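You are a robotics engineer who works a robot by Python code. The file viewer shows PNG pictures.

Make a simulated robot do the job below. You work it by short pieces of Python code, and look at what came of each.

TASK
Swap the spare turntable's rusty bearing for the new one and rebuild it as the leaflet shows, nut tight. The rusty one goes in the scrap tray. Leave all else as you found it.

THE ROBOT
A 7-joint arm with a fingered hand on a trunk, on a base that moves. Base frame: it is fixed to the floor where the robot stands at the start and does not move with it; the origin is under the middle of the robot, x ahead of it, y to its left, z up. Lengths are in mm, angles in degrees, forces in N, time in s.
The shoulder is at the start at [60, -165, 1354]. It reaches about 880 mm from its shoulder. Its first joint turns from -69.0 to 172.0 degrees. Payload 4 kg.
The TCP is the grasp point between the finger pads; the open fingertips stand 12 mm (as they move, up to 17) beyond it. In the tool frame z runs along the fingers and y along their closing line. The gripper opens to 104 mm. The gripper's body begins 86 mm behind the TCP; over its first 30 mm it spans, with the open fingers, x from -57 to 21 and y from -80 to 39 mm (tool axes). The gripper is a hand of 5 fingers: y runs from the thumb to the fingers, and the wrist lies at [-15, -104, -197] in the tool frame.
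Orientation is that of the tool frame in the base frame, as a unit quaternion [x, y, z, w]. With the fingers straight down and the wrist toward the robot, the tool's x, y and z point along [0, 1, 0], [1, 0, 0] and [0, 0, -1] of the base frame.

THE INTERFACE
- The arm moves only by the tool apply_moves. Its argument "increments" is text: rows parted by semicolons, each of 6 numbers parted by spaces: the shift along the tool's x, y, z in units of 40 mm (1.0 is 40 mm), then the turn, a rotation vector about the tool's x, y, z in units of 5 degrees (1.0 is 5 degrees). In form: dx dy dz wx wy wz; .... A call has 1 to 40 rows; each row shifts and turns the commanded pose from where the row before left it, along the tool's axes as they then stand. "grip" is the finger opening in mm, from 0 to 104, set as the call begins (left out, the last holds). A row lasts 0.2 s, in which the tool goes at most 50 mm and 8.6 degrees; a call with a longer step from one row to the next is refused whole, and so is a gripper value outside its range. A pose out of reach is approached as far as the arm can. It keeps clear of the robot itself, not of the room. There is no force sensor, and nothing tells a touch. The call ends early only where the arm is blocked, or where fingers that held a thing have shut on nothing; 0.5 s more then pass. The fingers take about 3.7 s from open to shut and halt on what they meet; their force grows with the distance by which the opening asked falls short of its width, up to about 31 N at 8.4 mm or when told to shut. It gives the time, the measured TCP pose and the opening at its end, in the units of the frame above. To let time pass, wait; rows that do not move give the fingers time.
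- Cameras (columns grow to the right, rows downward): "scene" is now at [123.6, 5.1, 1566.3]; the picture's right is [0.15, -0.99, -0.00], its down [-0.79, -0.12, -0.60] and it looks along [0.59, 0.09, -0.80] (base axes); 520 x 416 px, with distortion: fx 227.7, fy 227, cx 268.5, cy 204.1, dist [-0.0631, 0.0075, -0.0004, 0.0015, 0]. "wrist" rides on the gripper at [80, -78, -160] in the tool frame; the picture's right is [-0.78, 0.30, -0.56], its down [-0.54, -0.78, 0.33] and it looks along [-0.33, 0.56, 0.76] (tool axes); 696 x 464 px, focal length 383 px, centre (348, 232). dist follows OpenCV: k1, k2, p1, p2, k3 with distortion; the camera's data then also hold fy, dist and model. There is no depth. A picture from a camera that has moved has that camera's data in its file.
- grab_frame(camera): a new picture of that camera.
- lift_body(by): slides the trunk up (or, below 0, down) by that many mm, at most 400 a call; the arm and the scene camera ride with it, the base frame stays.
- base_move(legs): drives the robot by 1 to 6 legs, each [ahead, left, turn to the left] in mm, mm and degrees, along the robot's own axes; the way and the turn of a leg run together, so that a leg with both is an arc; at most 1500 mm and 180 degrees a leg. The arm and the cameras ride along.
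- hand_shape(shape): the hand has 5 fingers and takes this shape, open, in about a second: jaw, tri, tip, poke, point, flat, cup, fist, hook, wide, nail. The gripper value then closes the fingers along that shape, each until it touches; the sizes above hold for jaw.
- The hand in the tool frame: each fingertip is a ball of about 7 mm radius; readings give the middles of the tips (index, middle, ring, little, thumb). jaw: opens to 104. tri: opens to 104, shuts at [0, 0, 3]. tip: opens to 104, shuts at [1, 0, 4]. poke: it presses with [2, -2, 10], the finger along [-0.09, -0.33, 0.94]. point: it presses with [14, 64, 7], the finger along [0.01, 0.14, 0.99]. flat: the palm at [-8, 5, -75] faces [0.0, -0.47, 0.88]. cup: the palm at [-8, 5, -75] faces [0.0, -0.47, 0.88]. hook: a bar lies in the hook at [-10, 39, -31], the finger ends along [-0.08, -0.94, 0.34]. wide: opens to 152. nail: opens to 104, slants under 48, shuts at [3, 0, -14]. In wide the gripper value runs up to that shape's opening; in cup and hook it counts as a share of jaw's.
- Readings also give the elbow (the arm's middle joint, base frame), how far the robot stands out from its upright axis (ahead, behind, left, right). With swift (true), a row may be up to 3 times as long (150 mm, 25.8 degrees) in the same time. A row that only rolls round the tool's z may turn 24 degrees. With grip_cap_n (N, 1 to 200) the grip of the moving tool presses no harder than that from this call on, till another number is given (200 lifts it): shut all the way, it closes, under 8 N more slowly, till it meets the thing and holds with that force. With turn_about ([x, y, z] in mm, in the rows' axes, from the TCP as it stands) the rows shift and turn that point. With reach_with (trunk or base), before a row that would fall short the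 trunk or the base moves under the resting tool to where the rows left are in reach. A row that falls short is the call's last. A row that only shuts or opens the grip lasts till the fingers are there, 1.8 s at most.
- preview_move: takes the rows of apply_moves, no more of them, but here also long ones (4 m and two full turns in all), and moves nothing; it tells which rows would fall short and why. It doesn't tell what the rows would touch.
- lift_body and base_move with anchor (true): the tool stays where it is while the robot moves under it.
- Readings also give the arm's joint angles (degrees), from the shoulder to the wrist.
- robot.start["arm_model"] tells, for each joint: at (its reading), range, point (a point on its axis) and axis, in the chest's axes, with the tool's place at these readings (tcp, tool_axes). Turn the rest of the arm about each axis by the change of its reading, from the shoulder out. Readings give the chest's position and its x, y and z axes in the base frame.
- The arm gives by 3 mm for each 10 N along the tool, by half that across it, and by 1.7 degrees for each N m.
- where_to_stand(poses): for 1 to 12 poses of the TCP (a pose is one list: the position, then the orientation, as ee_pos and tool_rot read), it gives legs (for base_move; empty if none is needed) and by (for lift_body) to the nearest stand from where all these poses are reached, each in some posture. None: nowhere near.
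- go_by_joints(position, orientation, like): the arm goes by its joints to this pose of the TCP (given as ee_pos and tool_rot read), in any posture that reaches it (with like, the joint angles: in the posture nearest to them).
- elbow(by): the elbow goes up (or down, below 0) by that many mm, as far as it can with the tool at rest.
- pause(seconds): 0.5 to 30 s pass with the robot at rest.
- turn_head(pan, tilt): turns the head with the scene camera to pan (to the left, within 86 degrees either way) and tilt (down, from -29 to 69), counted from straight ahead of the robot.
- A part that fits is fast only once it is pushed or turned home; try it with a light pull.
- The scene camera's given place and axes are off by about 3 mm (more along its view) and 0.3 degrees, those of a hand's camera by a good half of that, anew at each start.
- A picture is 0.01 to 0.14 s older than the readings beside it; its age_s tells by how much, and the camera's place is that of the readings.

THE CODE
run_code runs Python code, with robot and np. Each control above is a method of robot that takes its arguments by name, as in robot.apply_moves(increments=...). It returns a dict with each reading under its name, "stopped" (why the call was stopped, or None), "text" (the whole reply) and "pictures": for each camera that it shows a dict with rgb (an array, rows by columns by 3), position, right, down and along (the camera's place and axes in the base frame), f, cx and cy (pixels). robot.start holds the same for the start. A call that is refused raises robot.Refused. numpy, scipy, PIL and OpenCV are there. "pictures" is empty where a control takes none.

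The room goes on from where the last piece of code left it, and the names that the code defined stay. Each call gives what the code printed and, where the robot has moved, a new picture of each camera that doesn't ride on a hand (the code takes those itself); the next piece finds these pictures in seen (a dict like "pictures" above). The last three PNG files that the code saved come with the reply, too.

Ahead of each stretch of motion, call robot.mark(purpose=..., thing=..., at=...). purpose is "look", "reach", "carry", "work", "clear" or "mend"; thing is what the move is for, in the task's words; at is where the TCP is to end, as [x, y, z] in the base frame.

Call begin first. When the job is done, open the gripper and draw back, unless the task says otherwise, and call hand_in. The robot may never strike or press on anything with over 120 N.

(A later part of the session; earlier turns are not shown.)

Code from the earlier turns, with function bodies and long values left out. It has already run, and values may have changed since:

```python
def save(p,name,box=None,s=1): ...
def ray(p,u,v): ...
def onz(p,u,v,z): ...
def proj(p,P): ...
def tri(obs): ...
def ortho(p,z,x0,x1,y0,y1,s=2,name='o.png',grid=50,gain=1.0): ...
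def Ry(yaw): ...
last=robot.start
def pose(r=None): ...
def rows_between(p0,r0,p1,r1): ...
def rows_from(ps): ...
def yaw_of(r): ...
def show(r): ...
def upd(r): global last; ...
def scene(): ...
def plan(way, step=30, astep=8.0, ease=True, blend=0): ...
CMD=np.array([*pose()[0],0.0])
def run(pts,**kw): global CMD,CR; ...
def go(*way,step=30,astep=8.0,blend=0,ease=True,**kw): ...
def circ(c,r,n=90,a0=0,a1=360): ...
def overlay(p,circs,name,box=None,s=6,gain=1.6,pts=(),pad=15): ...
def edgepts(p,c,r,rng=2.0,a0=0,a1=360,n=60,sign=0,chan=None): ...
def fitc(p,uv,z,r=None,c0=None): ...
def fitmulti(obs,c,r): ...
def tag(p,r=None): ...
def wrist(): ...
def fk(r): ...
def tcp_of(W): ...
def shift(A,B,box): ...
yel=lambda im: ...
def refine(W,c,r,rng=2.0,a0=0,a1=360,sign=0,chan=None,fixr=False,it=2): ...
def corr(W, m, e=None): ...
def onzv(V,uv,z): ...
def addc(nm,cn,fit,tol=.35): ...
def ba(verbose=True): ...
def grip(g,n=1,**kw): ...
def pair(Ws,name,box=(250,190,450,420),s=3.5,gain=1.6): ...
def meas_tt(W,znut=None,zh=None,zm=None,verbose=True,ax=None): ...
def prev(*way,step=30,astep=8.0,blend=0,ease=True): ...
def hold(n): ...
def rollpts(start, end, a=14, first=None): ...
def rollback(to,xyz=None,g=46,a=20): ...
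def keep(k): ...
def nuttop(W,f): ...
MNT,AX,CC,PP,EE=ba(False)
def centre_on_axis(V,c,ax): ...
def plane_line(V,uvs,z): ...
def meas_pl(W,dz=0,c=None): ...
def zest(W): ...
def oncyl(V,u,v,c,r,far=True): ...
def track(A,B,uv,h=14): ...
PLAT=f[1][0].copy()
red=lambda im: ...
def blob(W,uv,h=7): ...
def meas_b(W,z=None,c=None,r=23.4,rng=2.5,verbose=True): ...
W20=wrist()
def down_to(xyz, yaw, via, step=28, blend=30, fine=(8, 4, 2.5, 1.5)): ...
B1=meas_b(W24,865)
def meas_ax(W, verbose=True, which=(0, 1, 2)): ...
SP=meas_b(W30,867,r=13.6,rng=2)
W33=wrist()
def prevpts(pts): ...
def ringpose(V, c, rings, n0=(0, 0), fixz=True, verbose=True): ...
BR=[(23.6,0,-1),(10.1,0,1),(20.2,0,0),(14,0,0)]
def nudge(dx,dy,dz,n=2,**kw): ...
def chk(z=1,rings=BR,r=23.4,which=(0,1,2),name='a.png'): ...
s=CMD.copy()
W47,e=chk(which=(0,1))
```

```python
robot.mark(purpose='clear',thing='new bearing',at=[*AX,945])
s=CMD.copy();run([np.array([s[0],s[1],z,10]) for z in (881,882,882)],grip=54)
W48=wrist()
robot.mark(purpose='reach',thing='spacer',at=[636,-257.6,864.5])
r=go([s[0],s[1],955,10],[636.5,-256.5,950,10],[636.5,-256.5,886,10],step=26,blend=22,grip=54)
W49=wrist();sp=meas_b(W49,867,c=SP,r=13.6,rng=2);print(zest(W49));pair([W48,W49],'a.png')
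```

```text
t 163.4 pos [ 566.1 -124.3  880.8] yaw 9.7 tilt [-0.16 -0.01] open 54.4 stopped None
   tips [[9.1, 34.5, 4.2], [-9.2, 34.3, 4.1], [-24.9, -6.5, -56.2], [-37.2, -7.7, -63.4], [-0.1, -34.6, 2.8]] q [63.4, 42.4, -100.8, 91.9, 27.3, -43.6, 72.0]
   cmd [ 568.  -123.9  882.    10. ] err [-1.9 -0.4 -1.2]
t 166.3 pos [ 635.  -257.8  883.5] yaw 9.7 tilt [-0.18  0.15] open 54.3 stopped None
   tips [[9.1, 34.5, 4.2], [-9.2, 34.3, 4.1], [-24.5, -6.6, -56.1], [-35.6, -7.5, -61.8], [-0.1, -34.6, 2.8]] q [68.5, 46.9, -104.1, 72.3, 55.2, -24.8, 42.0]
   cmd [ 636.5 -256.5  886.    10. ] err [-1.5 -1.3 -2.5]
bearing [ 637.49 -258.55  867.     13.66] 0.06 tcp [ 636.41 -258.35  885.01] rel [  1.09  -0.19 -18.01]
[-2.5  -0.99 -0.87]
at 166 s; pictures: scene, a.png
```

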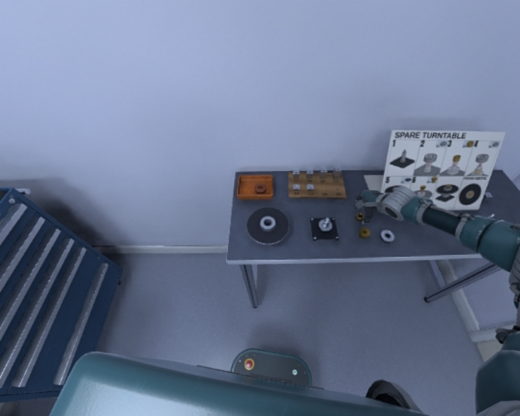

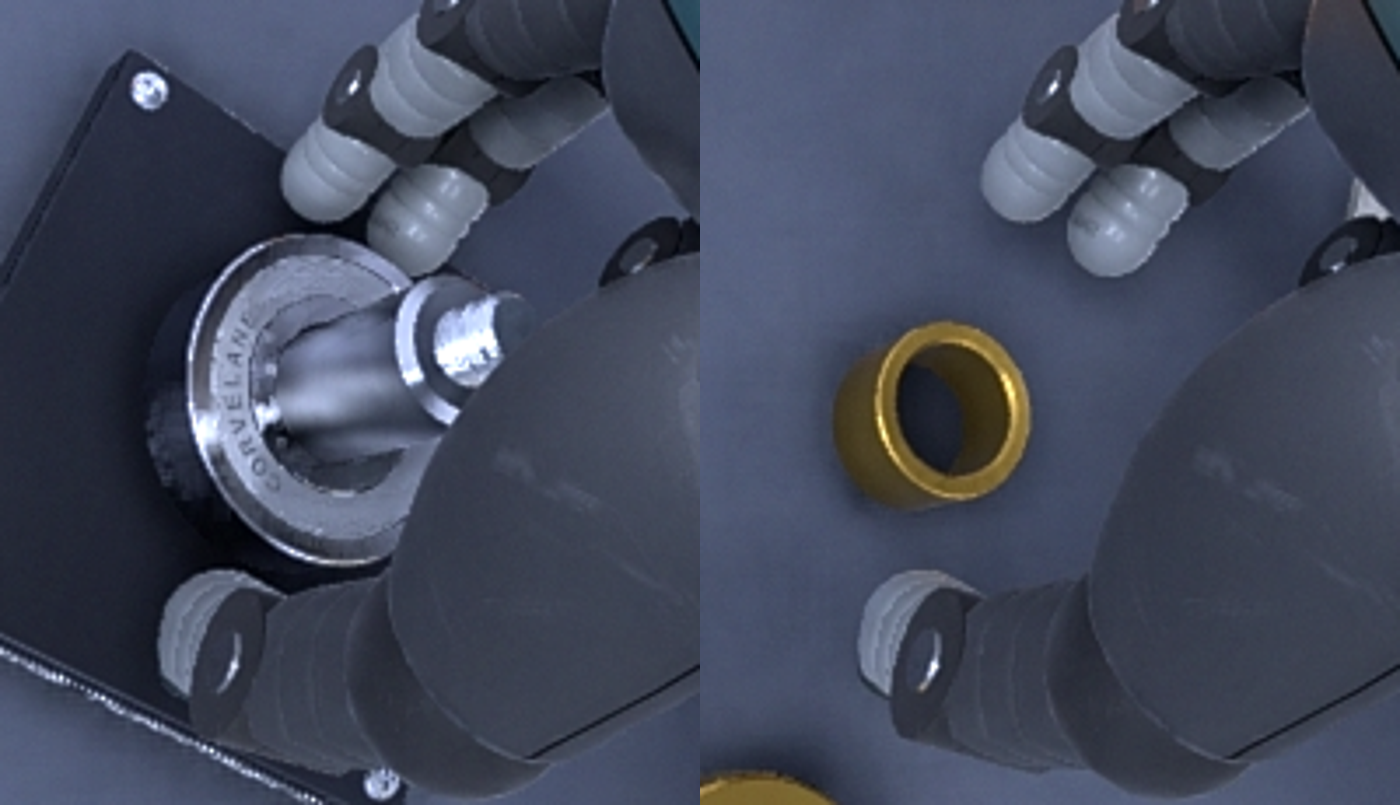

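```python
r=go([636.7,-256.7,865.7,10],step=9,grip=38)
W50=wrist();meas_b(W50,867,r=13.6,rng=2)
grip(12)
W51=wrist();meas_b(W51,867,r=13.6,rng=2);SPZ=867-np.mean([W51['use']['t'][2],last['ee_pos'][2]]);print(SPZ)
SR=[(13.6,0,-1),(10.3,0,1)]
if 14<last['opening']<25:
    robot.mark(purpose='carry',thing='spacer',at=[*AX,896.5])
    r=run(down_to([568,-124.5,930],10,[[*CMD[:2],962,10],[568,-124.5,962,10]],step=26,blend=25,fine=(6,5,3)))
    W52,e=chk(SPZ,SR,13.6)
    pair([W50,W51,W52],'b.png',box=(260,220,400,400),s=3.6)
```

```text
t 168.0 pos [ 636.5 -257.3  866.2] yaw 9.7 tilt [-0.18  0.15] open 37.3 stopped None
   tips [[9.1, 25.8, 4.2], [-9.1, 25.8, 4.6], [-24.5, -6.6, -56.1], [-35.6, -7.5, -61.8], [0.3, -26.8, 2.8]] q [66.4, 45.2, -103.7, 69.2, 54.6, -23.0, 41.9]
   cmd [ 636.7 -256.7  865.7   10. ] err [-0.2 -0.6  0.5]
bearing [ 636.35 -258.92  867.     13.7 ] 0.06 tcp [ 635.62 -258.02  866.19] rel [ 0.73 -0.9   0.81]
t 169.3 pos [ 636.1 -256.9  865.7] yaw 9.7 tilt [-0.16 -0.01] open 19.1 stopped None
   tips [[9.8, 15.2, 3.7], [-8.8, 17.2, 3.5], [-25.2, -7.0, -61.1], [-35.6, -6.7, -65.9], [0.1, -18.0, 2.0]] q [66.3, 45.2, -103.7, 69.3, 54.4, -23.0, 42.2]
   cmd [ 636.7 -256.7  865.7   10. ] err [-0.6 -0.2  0. ]
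bearing [ 635.68 -257.94  867.     12.52] 0.14 tcp [ 635.21 -257.64  865.69] rel [ 0.47 -0.3   1.31]
1.304721792869259
t 172.5 pos [ 567.3 -124.9  929.1] yaw 9.7 tilt [-0.16 -0.01] open 18.8 stopped None
   tips [[9.0, 13.5, 4.0], [-8.7, 15.7, 4.0], [-25.0, -5.1, -66.0], [-36.4, -5.0, -69.6], [0.1, -18.0, 2.0]] q [69.3, 45.5, -101.4, 98.3, 32.4, -47.4, 70.1]
   cmd [ 568.  -124.5  930.    10. ] err [-0.7 -0.4 -0.9]
screws [[0.15, -0.01], [0.08, -0.4], [0.34, -0.39]] axis [ 568.83 -125.98] tcp [ 567.81 -125.16  929.52] axis-tcp [ 1.02 -0.82]
ring c [ 568.18 -126.68] axis leans (x,y) deg [ 0.78 -0.33] r [13.53 10.2 ] res 0.07 149
axis-part [0.65 0.7 ] rel [ 0.37 -1.52] z [-0.9  -0.48  0.82]
at 173 s; pictures: scene, a.png, b.png
```

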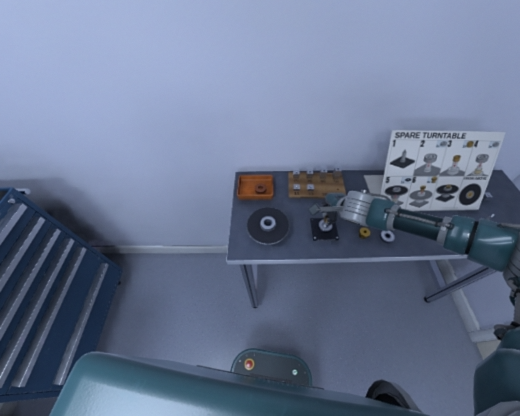

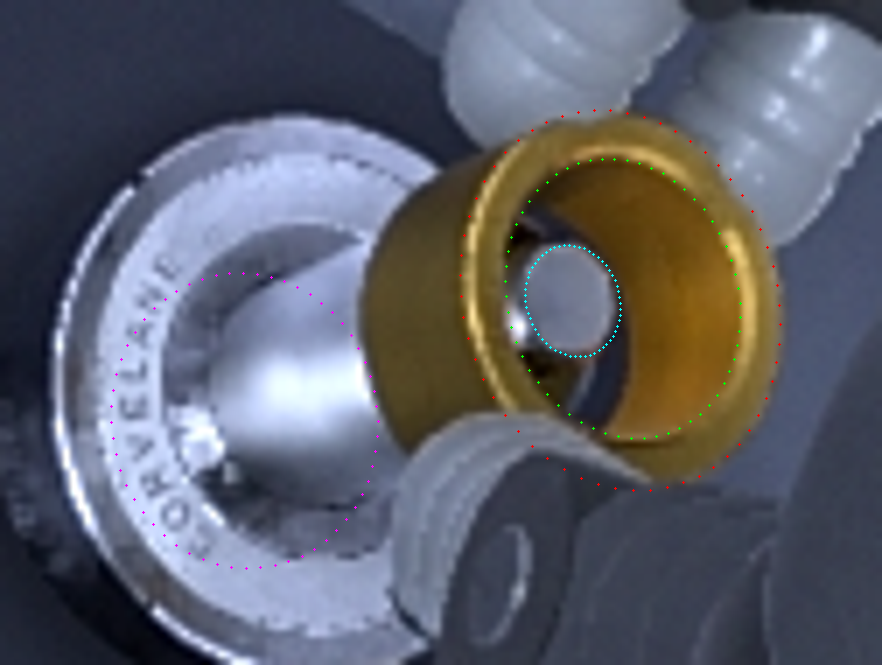

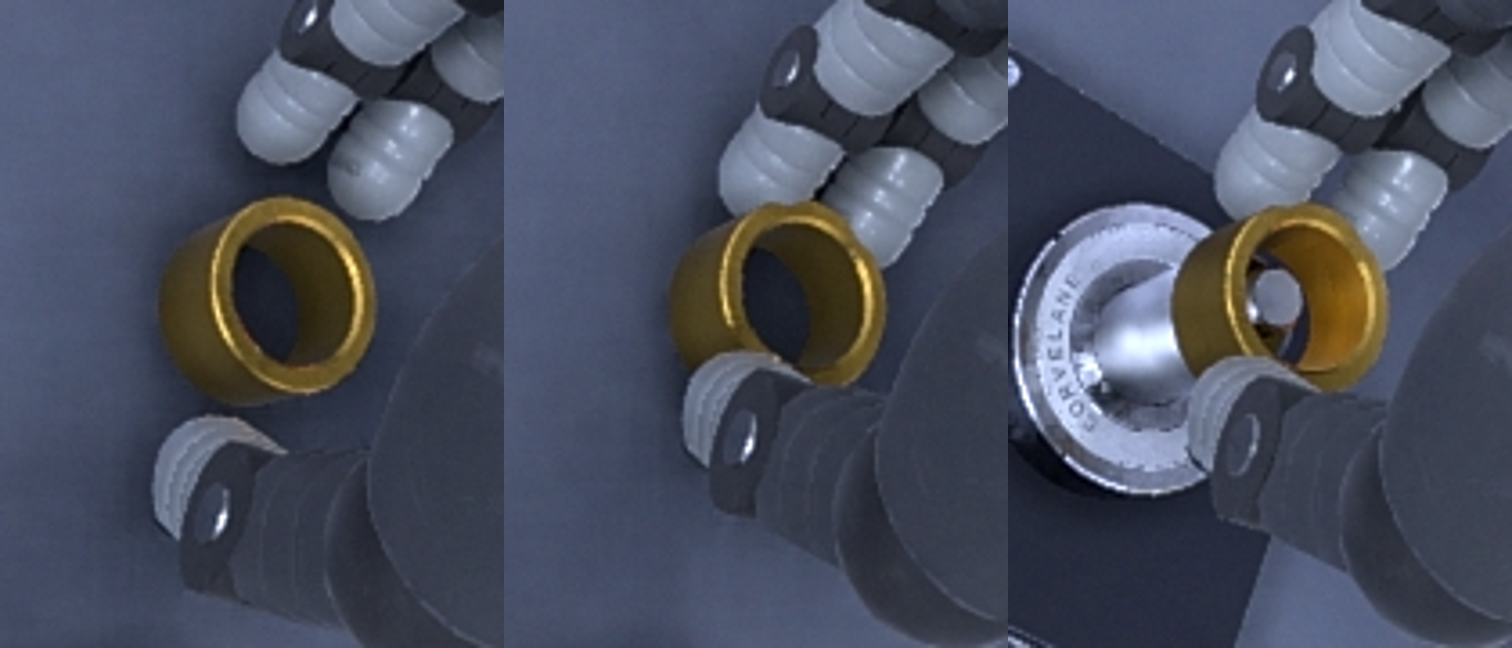

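```python
s=CMD.copy();run([s+[.5,.7,-d,0] for d in (1,3,5,7.5,10.5)])
W53,e=chk(SPZ,SR,13.6)
if zest(W53).mean()<2.2:
    s=CMD.copy();run([np.array([s[0],s[1],z,10]) for z in (915,910,905,901,898,895.8)])
    W54=wrist();ax=meas_ax(W54);V=W54['use'];print(zest(W54))
    x=ringpose(V,[*ax,899.3],SR[:1]);print(centre_on_axis(V,[*x[:2],899.3,13.6],ax))
    overlay(V,[[*ax,899.3,13.6],[*ax,883,23.5],[*ax,924.1,4.1]],'b.png',s=7)
```

```text
t 173.8 pos [ 567.1 -123.5  918.8] yaw 9.7 tilt [-0.16 -0.01] open 19.2 stopped None
   tips [[9.5, 14.3, 4.1], [-9.2, 17.3, 3.1], [-25.0, -5.1, -66.0], [-36.4, -5.0, -69.6], [0.1, -18.0, 2.0]] q [68.0, 44.7, -101.3, 97.0, 31.3, -46.8, 70.6]
   cmd [ 568.5 -123.8  919.5   10. ] err [-1.4  0.3 -0.7]
screws [[0.15, -0.89], [-0.67, -1.3], [-0.4, -1.5]] axis [ 568.29 -126.89] tcp [ 567.7  -124.74  919.57] axis-tcp [ 0.59 -2.15]
ring c [ 568.37 -126.3 ] axis leans (x,y) deg [0.47 2.48] r [13.68 10.14] res 0.06 172
axis-part [-0.08 -0.59] rel [ 0.67 -1.56] z [-0.7   0.07  0.23]
t 175.5 pos [ 566.  -123.8  896.6] yaw 9.7 tilt [0. 0.] open 19.2 stopped None
   tips [[8.3, 15.4, 3.9], [-8.1, 17.1, 3.7], [-25.0, -5.1, -66.0], [-36.4, -5.0, -69.6], [0.1, -18.0, 2.0]] q [65.2, 43.4, -100.9, 94.0, 28.7, -44.9, 71.5]
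   cmd [ 568.5 -123.8  895.8   10. ] err [-2.5  0.   0.8]
screws [[-0.42, -1.09], [-0.47, -1.16], [-0.32, -0.67]] axis [ 568.27 -126.68] tcp [ 568.25 -125.08  895.61] axis-tcp [ 0.02 -1.6 ]
[ 0.8  -0.19  1.95]
ring c [ 568.47 -126.81] axis leans (x,y) deg [0.87 6.69] r [13.9] res 0.07 39
(array([ 568.27, -126.67,  899.64]), np.float64(13.570613892294052))
at 175 s; pictures: scene, a.png, b.png
```

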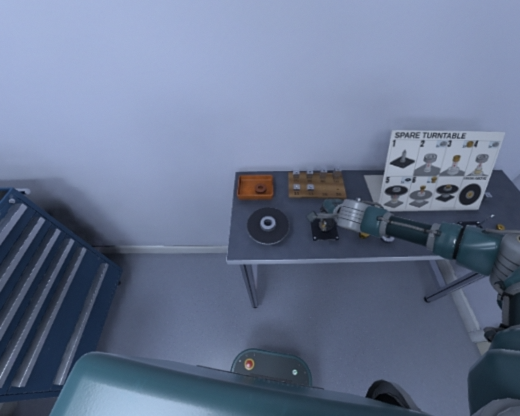

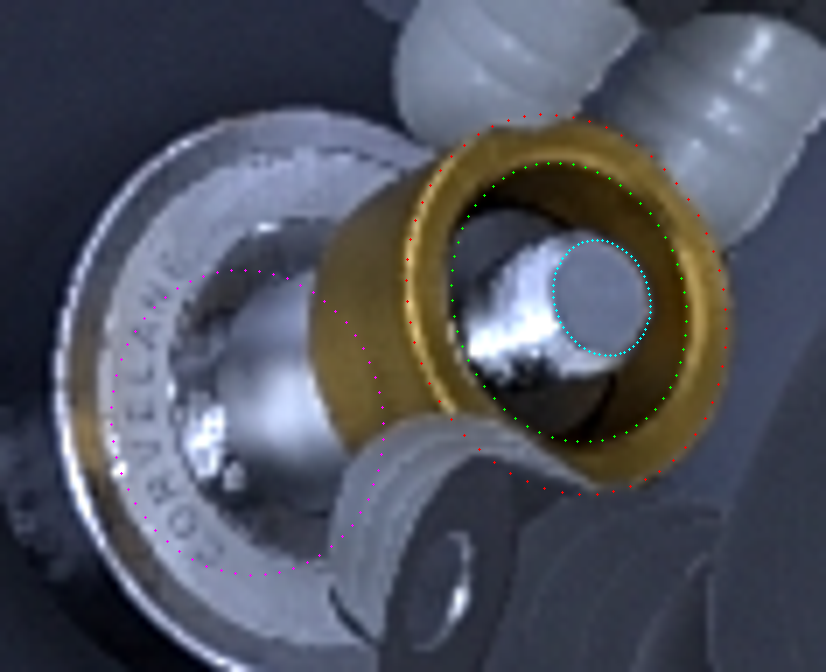

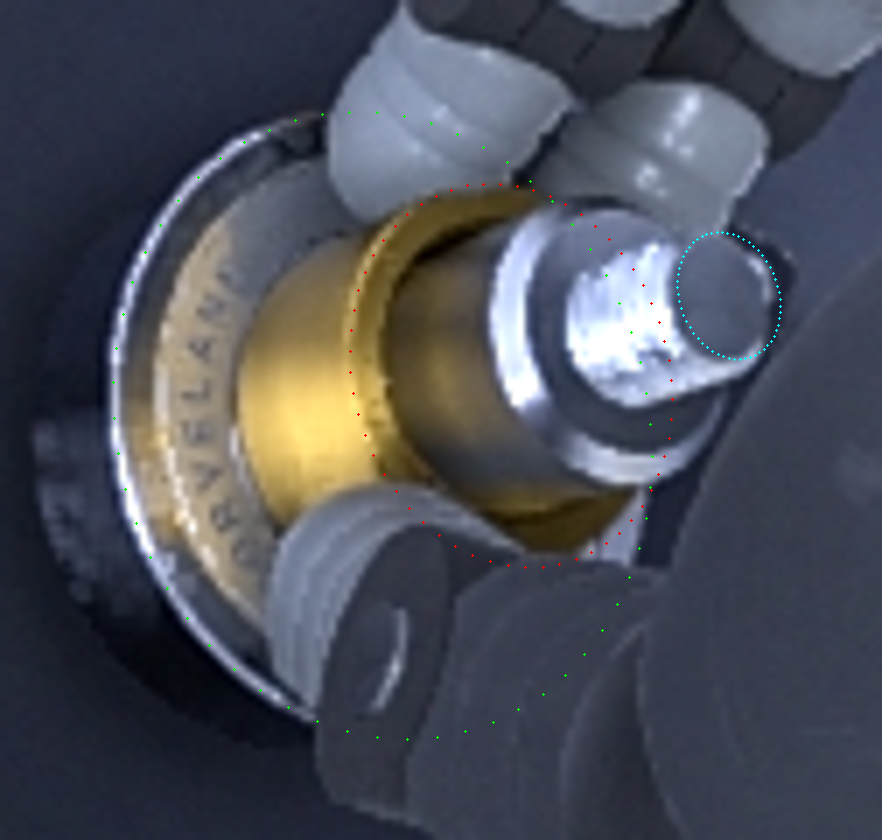

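```python
robot.mark(purpose='clear',thing='spacer',at=[*AX,945])
s=CMD.copy();run([np.array([s[0],s[1],z,10]) for z in (896.5,897,897)],grip=36)
W55=wrist()
robot.mark(purpose='reach',thing='upper bearing',at=[566,-349,864])
r=go([s[0],s[1],955,10],[566.8,-346.5,945,10],[566.8,-346.5,888,10],step=28,blend=24,grip=62)
W56=wrist();b=meas_b(W56,865,c=B1);print(zest(W56));pair([W55,W56],'a.png')
```

```text
t 177.3 pos [ 566.  -124.3  896.5] yaw 9.7 tilt [-0.09  0.07] open 37.2 stopped None
   tips [[8.5, 25.1, 4.4], [-7.6, 27.1, 3.9], [-25.3, -6.8, -56.0], [-36.4, -7.6, -62.0], [0.0, -25.9, 2.6]] q [65.3, 43.4, -101.0, 94.0, 29.0, -44.8, 71.3]
   cmd [ 568.5 -123.8  897.    10. ] err [-2.5 -0.5 -0.5]
t 180.3 pos [ 565.3 -347.8  887.3] yaw 9.7 tilt [-0.18  0.15] open 60.4 stopped None
   tips [[8.4, 38.4, 4.1], [-7.3, 37.8, 3.9], [-25.3, -6.8, -56.0], [-36.4, -7.6, -62.0], [-0.3, -39.2, 3.2]] q [68.9, 61.9, -108.3, 81.4, 57.2, -17.9, 36.7]
   cmd [ 566.8 -346.5  888.    10. ] err [-1.5 -1.3 -0.7]
bearing [ 565.37 -348.73  865.     23.64] 0.07 tcp [ 564.73 -347.23  885.95] rel [  0.65  -1.51 -20.95]
[-0.7  -2.05 -0.19]
at 180 s; pictures: scene, a.png
```

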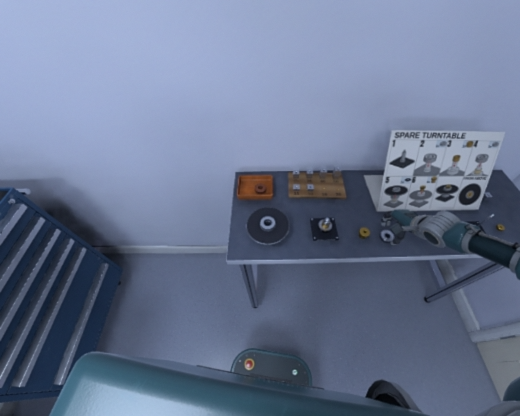

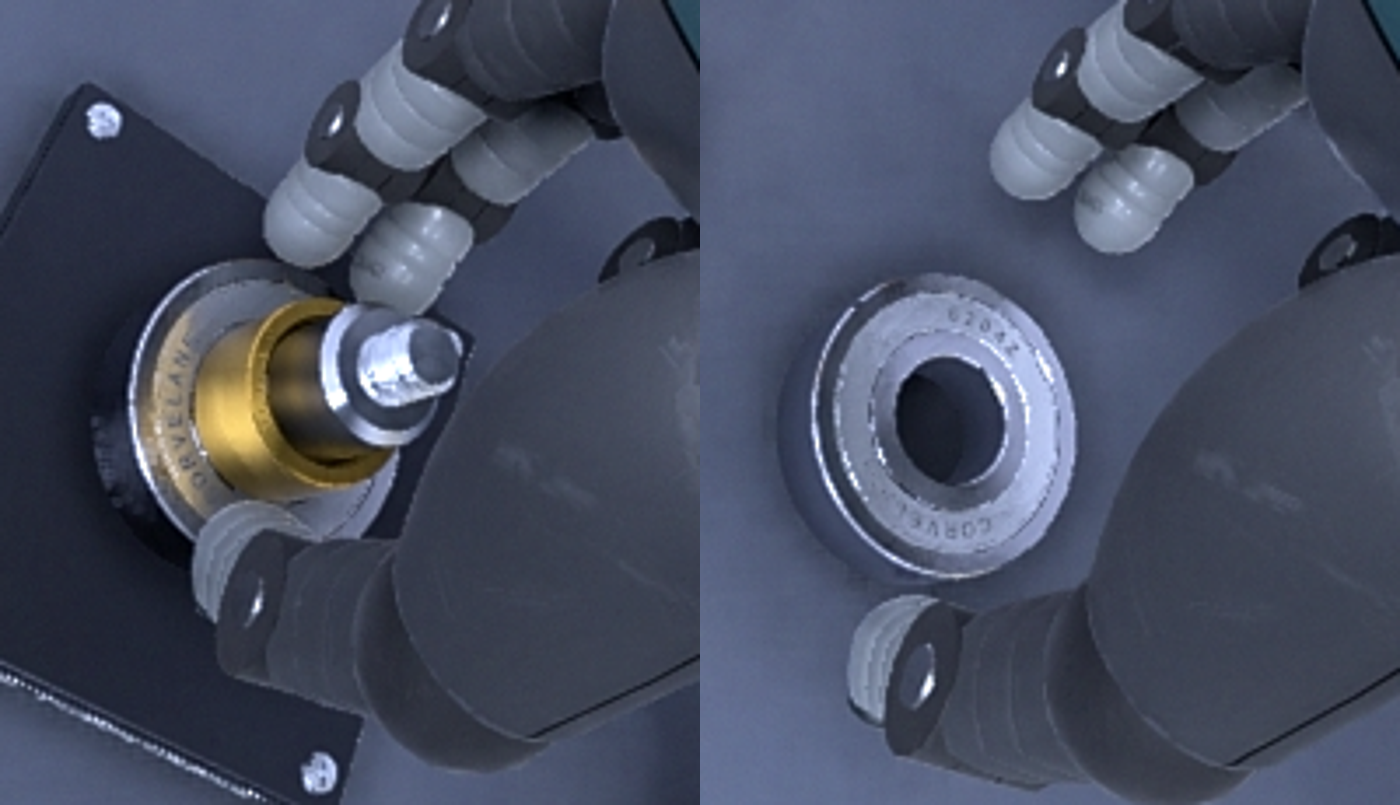

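```python
r=go([567.2,-347.7,865.3,10],step=9)
W57=wrist();meas_b(W57,865)
grip(22)
W58=wrist();meas_b(W58,865);BZ=865-np.mean([W58['use']['t'][2],last['ee_pos'][2]]);print(BZ)
if 30<last['opening']<40:
    robot.mark(purpose='carry',thing='upper bearing',at=[*AX,912.5])
    r=run(down_to([568.5,-124.8,929],10,[[*CMD[:2],958,10],[568.5,-124.8,962,10]],step=28,blend=25,fine=(6,5,3)))
    W59,e=chk(BZ)
    pair([W57,W58,W59],'b.png',box=(250,210,410,420),s=3.2)
```

```text
t 181.5 pos [ 564.6 -348.3  863.8] yaw 9.7 tilt [-0.18  0.15] open 60.4 stopped None
   tips [[8.4, 38.4, 4.1], [-7.3, 37.8, 3.9], [-25.3, -6.8, -56.0], [-36.4, -7.6, -62.0], [-0.3, -39.2, 3.2]] q [65.8, 59.8, -107.6, 77.7, 56.1, -15.5, 37.3]
   cmd [ 567.2 -347.7  865.3   10. ] err [-2.6 -0.6 -1.5]
bearing [ 565.8  -349.4   865.     23.69] 0.07 tcp [ 565.06 -349.4   863.26] rel [ 0.73 -0.    1.74]
t 182.8 pos [ 564.3 -348.4  863.6] yaw 9.7 tilt [-0.18  0.15] open 34.2 stopped None
   tips [[9.6, 27.4, 3.9], [-10.1, 27.2, 4.1], [-25.1, -7.4, -58.8], [-36.2, -7.6, -65.9], [-0.1, -26.4, 2.8]] q [65.7, 59.8, -107.6, 77.7, 56.0, -15.5, 37.4]
   cmd [ 567.2 -347.7  865.3   10. ] err [-2.9 -0.7 -1.7]
bearing [ 566.   -349.93  865.     23.7 ] 0.08 tcp [ 564.73 -349.42  863.15] rel [ 1.27 -0.51  1.85]
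1.6266936081865424
t 186.4 pos [ 566.3 -126.2  928.6] yaw 9.7 tilt [-0.09  0.07] open 33.0 stopped None
   tips [[8.8, 25.8, 3.9], [-8.0, 27.8, 4.1], [-24.6, -4.6, -65.2], [-37.2, -6.0, -69.7], [1.0, -26.3, 3.2]] q [69.7, 45.3, -102.2, 98.3, 32.3, -47.2, 70.7]
   cmd [ 568.5 -124.8  929.    10. ] err [-2.2 -1.4 -0.4]
screws [[-1.05, 0.14], [-1.27, -0.21], [-1.17, -0.04]] axis [ 567.52 -125.63] tcp [ 566.16 -125.07  927.16] axis-tcp [ 1.35 -0.57]
ring c [ 566.96 -124.94] axis leans (x,y) deg [ 0.99 -0.64] r [23.87  9.91 20.27 14.15] res 0.10 382
axis-part [ 0.55 -0.69] rel [0.8  0.12] z [-0.4  -1.84  1.3 ]
at 186 s; pictures: scene, a.png, b.png
```

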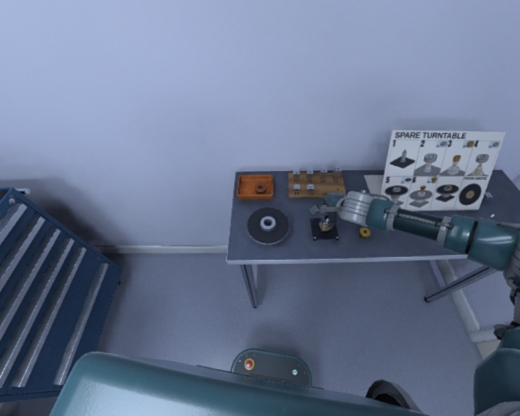

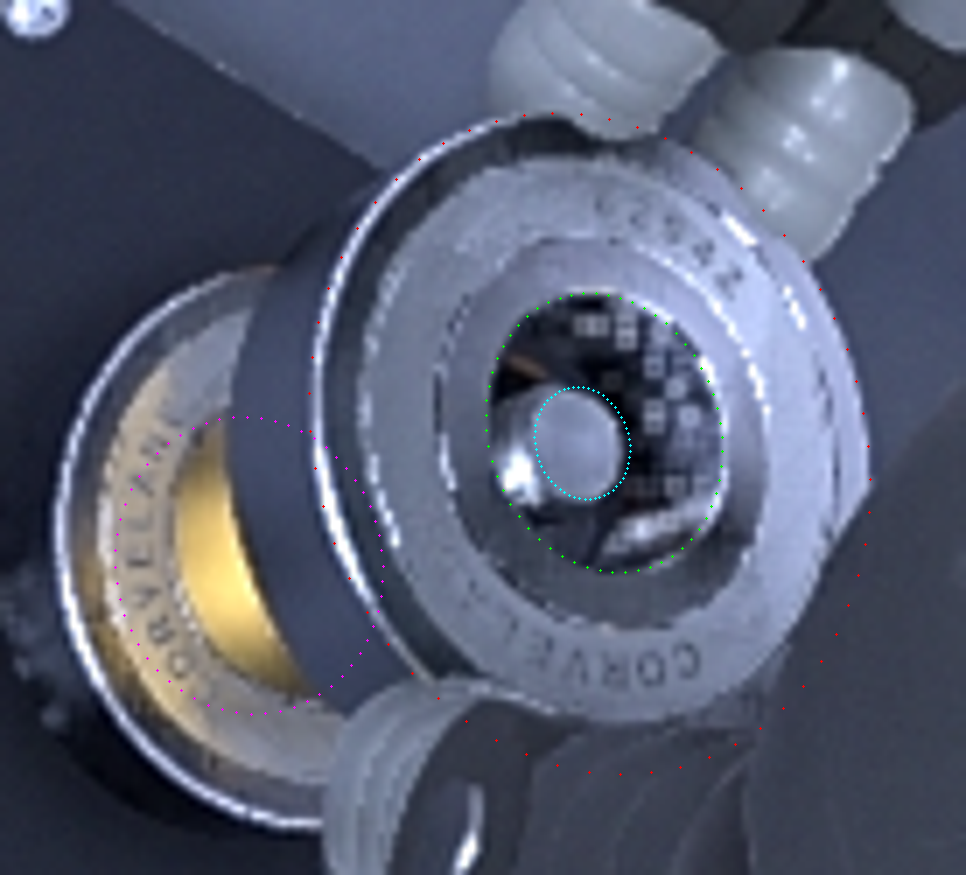

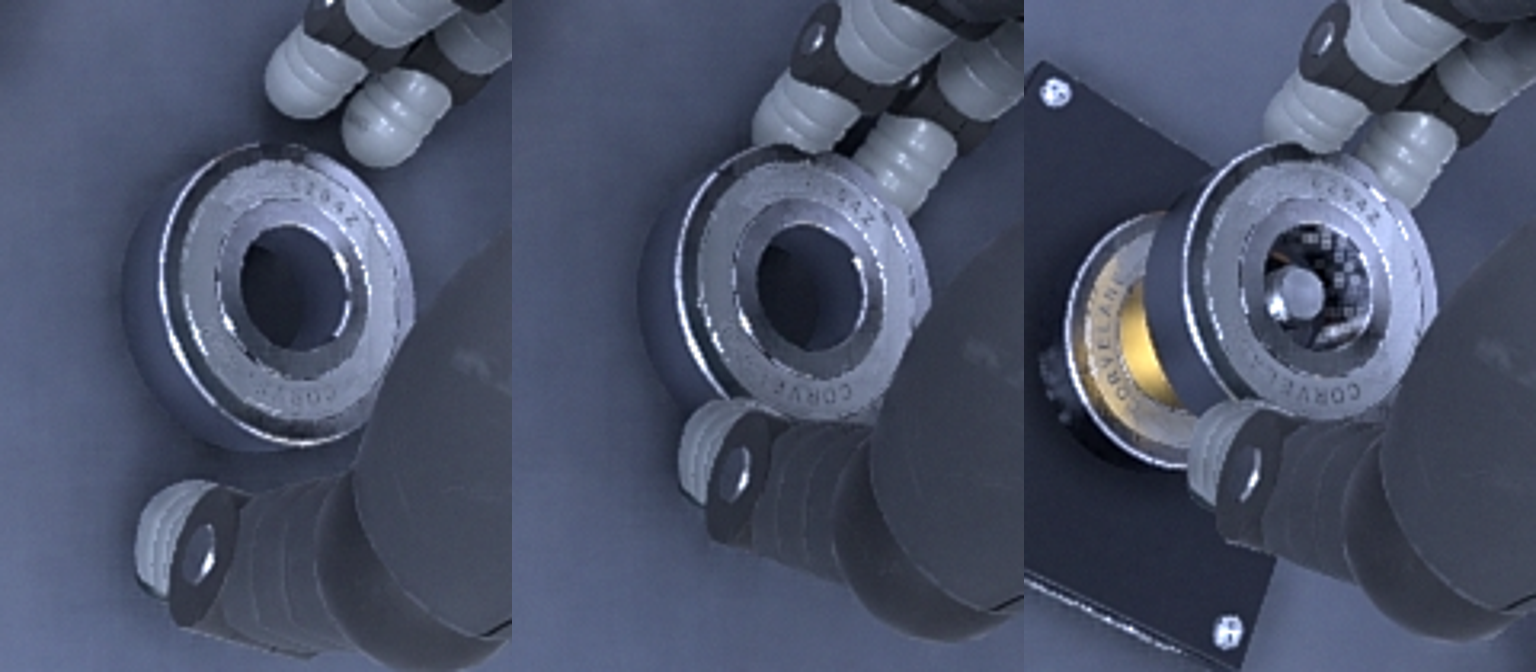

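```python
s=CMD.copy();run([s+[.6,-.5,-d,0] for d in (1,3,5,7.5,10)])
W60,e=chk(BZ)
if zest(W60).mean()<2.2:
    s=CMD.copy();run([np.array([s[0],s[1],z,10]) for z in (916,913,911,909.3)])
    W61=wrist();ax=meas_ax(W61);V=W61['use'];print(zest(W61))
    x=ringpose(V,[*ax,913.3],BR);print(centre_on_axis(V,[*x[:2],913.3,23.6],ax))
    overlay(V,[[*ax,913.3,23.5],[*ax,883,23.5],[*ax,924.1,4.1]],'b.png',s=7)
    ax=meas_ax(W20,False);V=W20['use'];x=ringpose(V,[*ax,913.3],BR);print('before',centre_on_axis(V,[*x[:2],913.3,23.6],ax))
```

```text
t 187.7 pos [ 566.1 -125.5  917.6] yaw 9.7 tilt [-0.09  0.07] open 32.5 stopped None
   tips [[8.8, 25.8, 3.9], [-8.1, 26.6, 3.8], [-24.6, -4.6, -65.2], [-37.2, -6.0, -69.7], [1.0, -26.3, 3.2]] q [68.5, 44.6, -102.1, 96.9, 31.3, -46.4, 71.0]
   cmd [ 569.1 -125.3  919.    10. ] err [-3.  -0.2 -1.4]
screws [[0.82, -1.04], [0.21, -1.28], [0.1, -1.4]] axis [ 568.89 -126.87] tcp [ 568.27 -126.31  918.64] axis-tcp [ 0.63 -0.56]
ring c [ 569.02 -126.37] axis leans (x,y) deg [0.57 0.47] r [23.83  9.82 20.23 14.08] res 0.11 385
axis-part [-0.13 -0.49] rel [ 0.76 -0.06] z [-1.4  -0.36 -0.1 ]
t 188.8 pos [ 567.1 -125.4  911. ] yaw 9.7 tilt [0. 0.] open 32.6 stopped None
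   tips [[8.8, 25.8, 3.9], [-8.1, 26.6, 3.8], [-24.6, -4.6, -65.2], [-37.2, -6.0, -69.7], [-0.7, -27.4, 3.1]] q [67.6, 44.3, -101.9, 95.9, 30.5, -45.6, 71.2]
   cmd [ 569.1 -125.3  909.3   10. ] err [-2.  -0.1  1.7]
screws [[-1.53, -0.84], [-1.54, -1.14], [-1.44, -1.03]] axis [ 567.15 -126.62] tcp [ 566.83 -126.11  911.1 ] axis-tcp [ 0.32 -0.51]
[1.7 1.8 3.9]
ring c [ 567.34 -126.2 ] axis leans (x,y) deg [ 0.62 -0.16] r [23.81  9.89 20.19 13.94] res 0.09 360
(array([ 567.41, -126.25,  913.17]), np.float64(23.619034882508355))
ring c [ 569.21 -126.41] axis leans (x,y) deg [ 0.63 -0.47] r [23.97  9.97 20.29 14.31] res 0.07 393
before (array([ 568.67, -126.03,  914.27]), np.float64(23.458447682020868))
at 189 s; pictures: scene, a.png, b.png
```

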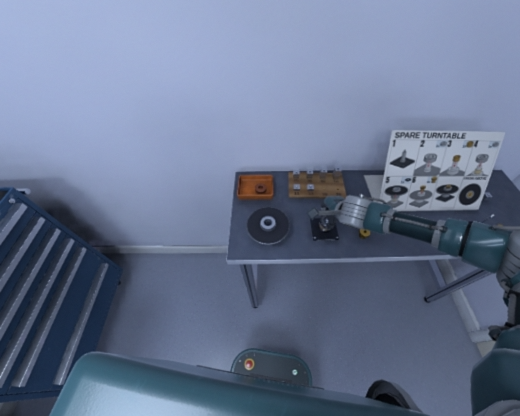

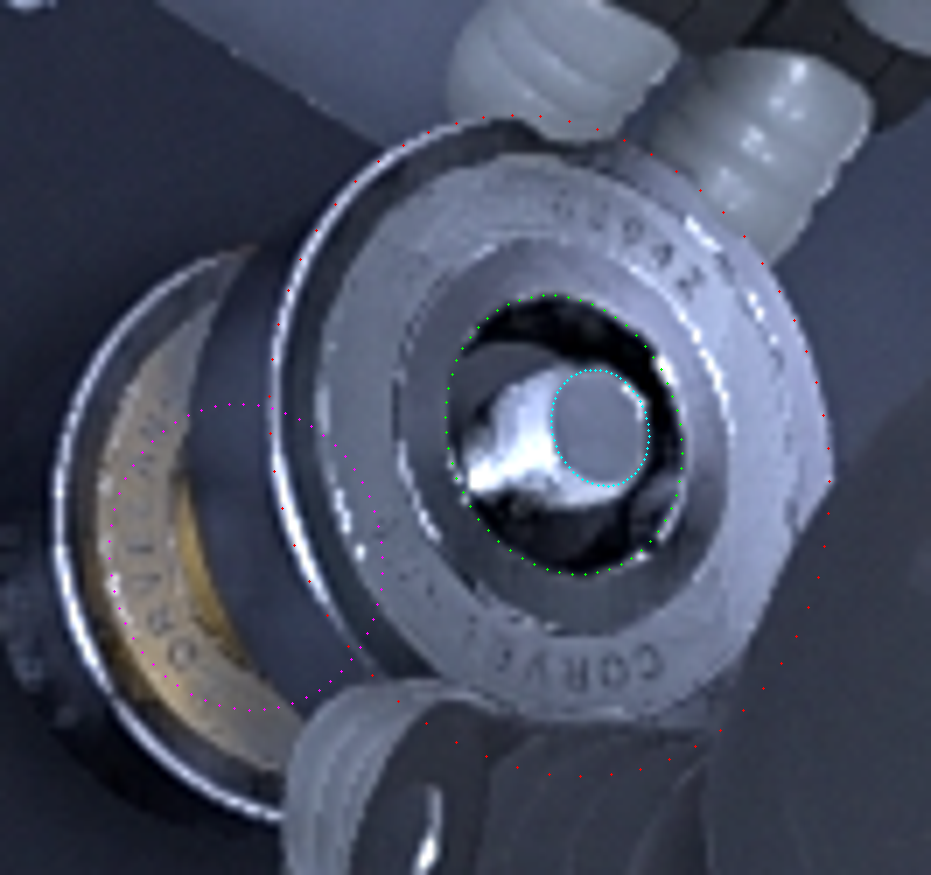

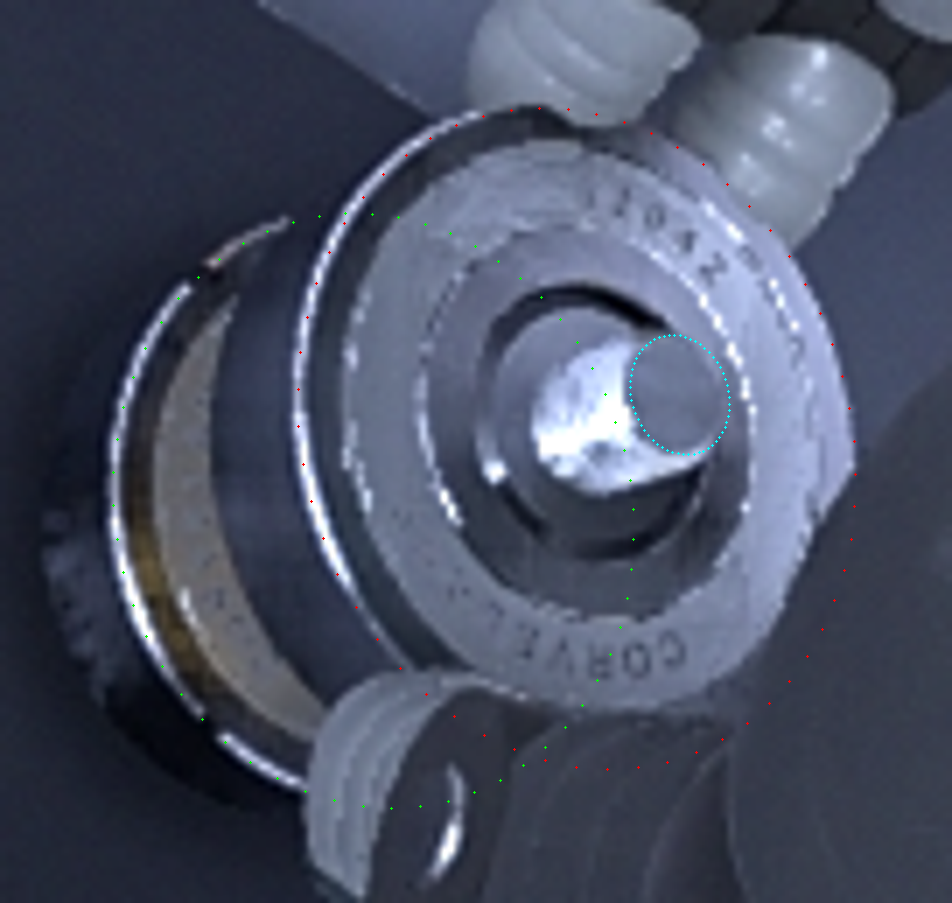

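```python
robot.mark(purpose='clear',thing='upper bearing',at=[*AX,945])
s=CMD.copy();run([np.array([s[0],s[1],z,10]) for z in (911,912,912)],grip=56)
W62=wrist()
robot.mark(purpose='reach',thing='platter',at=[532,74.4,910.5])
r=go([s[0],s[1],962,10],[532.5,74.5,958,10],[532.5,74.5,931,10],step=28,blend=24,grip=66)
W63=wrist();f=meas_pl(W63,-21.5,c=PLAT);print(zest(W63));pair([W62,W63],'a.png')
```

```text
t 189.9 pos [ 568.2 -124.2  910.5] yaw 9.7 tilt [-0.18  0.15] open 57.2 stopped None
   tips [[8.8, 35.7, 3.6], [-8.5, 36.9, 3.5], [-25.2, -4.6, -62.2], [-37.4, -6.0, -66.8], [-0.5, -36.9, 2.3]] q [67.6, 44.3, -101.9, 95.8, 30.7, -45.6, 71.1]
   cmd [ 569.1 -125.3  912.    10. ] err [-0.9  1.1 -1.5]
t 192.5 pos [531.9  73.8 931.4] yaw 9.7 tilt [-0.09  0.07] open 67.7 stopped None
   tips [[8.7, 39.4, 4.1], [-8.0, 40.1, 4.4], [-25.1, -6.3, -55.4], [-37.6, -7.9, -62.2], [0.2, -41.1, 3.0]] q [67.0, 18.8, -100.5, 94.2, 27.8, -66.5, 84.2]
   cmd [532.5  74.5 931.   10. ] err [-0.6 -0.7  0.4]
[(array([532.73,  73.11, 898.17,  73.57]), 0.07), (array([532.65,  73.18, 910.82,  25.28]), 0.06), (array([532.48,  73.39, 910.82,  14.49]), 0.05)] 
 tcp [531.84  73.74 931.29] hub-tcp [  0.81  -0.56 -20.46]
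[ 0.4   0.29 -0.25]
at 193 s; pictures: scene, a.png
```

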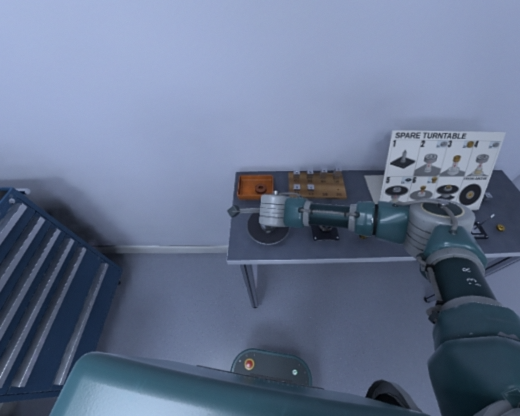

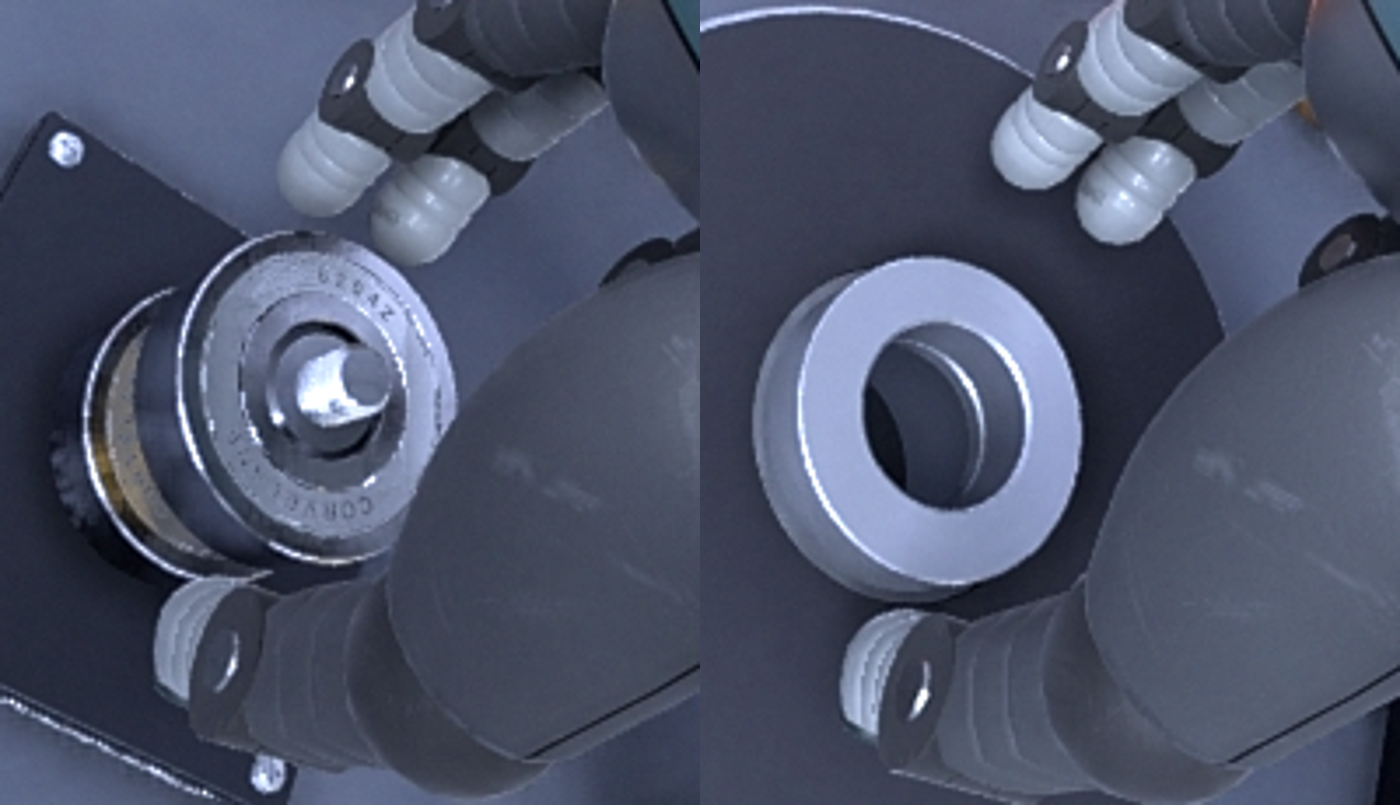

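```python
r=go([532.8,74.1,910.8,10],step=9,grip=62)
W64=wrist();meas_pl(W64,-21.5,c=PLAT)
grip(24)
W65=wrist();f=meas_pl(W65,-21.5,c=PLAT);PZ=910.8-np.mean([W65['use']['t'][2],last['ee_pos'][2]]);print(PZ)
PR=[(25.15,0,-1),(73.1,-12.65,1)]
ringpose(W65['use'],f[1][0],PR)
if 32<last['opening']<42:
    robot.mark(purpose='carry',thing='platter',at=[*AX,932])
    r=run(down_to([569,-125.3,979,],10,[[*CMD[:2],1008,10],[569,-125.3,1012,10]],step=22,blend=22,fine=(6,4,3)))
    W66=wrist();t_=tcp_of(W66)[0];f=meas_pl(W66,t_[2]+PZ-CC['hub'][0],c=t_);x=ringpose(W66['use'],f[1][0],PR);print(zest(W66))
    save(W66,'w.png',None,2)
```

```text
t 193.6 pos [533.3  74.  910.6] yaw 9.7 tilt [-0.18  0.15] open 62.7 stopped None
   tips [[9.8, 38.7, 4.3], [-9.1, 38.0, 4.4], [-25.1, -6.3, -55.4], [-35.8, -7.9, -61.3], [0.3, -38.4, 3.1]] q [65.0, 18.1, -100.9, 91.4, 26.1, -64.5, 84.2]
   cmd [532.8  74.1 910.8  10. ] err [ 0.5 -0.1 -0.2]
[(array([533.18,  72.53, 898.17,  73.49]), 0.06), (array([533.14,  72.64, 910.82,  25.24]), 0.06), (array([532.89,  72.82, 910.82,  14.47]), 0.05)] 
 tcp [533.91  73.52 911.53] hub-tcp [-0.76 -0.88 -0.71]
t 195.5 pos [532.7  75.3 912.1] yaw 9.7 tilt [-0.18  0.15] open 36.0 stopped None
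   tips [[8.5, 27.7, 4.2], [-9.6, 28.1, 3.6], [-25.2, -6.2, -63.9], [-36.4, -6.5, -68.8], [0.8, -28.4, 2.8]] q [65.0, 18.1, -100.9, 91.4, 26.1, -64.4, 84.2]
   cmd [532.8  74.1 910.8  10. ] err [-0.1  1.2  1.3]
[(array([533.93,  72.33, 898.17,  73.48]), 0.06), (array([533.94,  72.39, 910.82,  25.23]), 0.07), (array([533.7 ,  72.55, 910.82,  14.5 ]), 0.06)] 
 tcp [533.73  73.71 910.95] hub-tcp [ 0.21 -1.32 -0.12]
-0.7233228639281606
ring c [533.95  72.29] axis leans (x,y) deg [ 0.07 -0.05] r [25.34 73.5 ] res 0.06 141
t 199.7 pos [ 566.2 -127.   980.2] yaw 9.7 tilt [-0.18  0.15] open 35.6 stopped None
   tips [[7.0, 27.4, 3.5], [-9.6, 28.1, 3.6], [-24.5, -4.9, -65.7], [-36.5, -5.9, -70.6], [-1.1, -29.2, 2.6]] q [73.3, 48.2, -98.8, 103.6, 38.2, -52.0, 66.3]
   cmd [ 569.  -125.3  979.    10. ] err [-2.8 -1.7  1.2]
[(array([ 568.62, -129.62,  966.24,   73.71]), 0.06), (array([ 568.51, -129.66,  978.89,   25.35]), 0.08), (array([ 568.27, -129.43,  978.89,   14.55]), 0.06)] 
 tcp [ 567.94 -127.32  979.62] hub-tcp [ 0.57 -2.35 -0.72]
ring c [ 568.56 -129.65] axis leans (x,y) deg [-0.1  -0.06] r [25.35 73.66] res 0.05 141
[1.2  0.62 1.2 ]
at 200 s; pictures: scene, w.png
```

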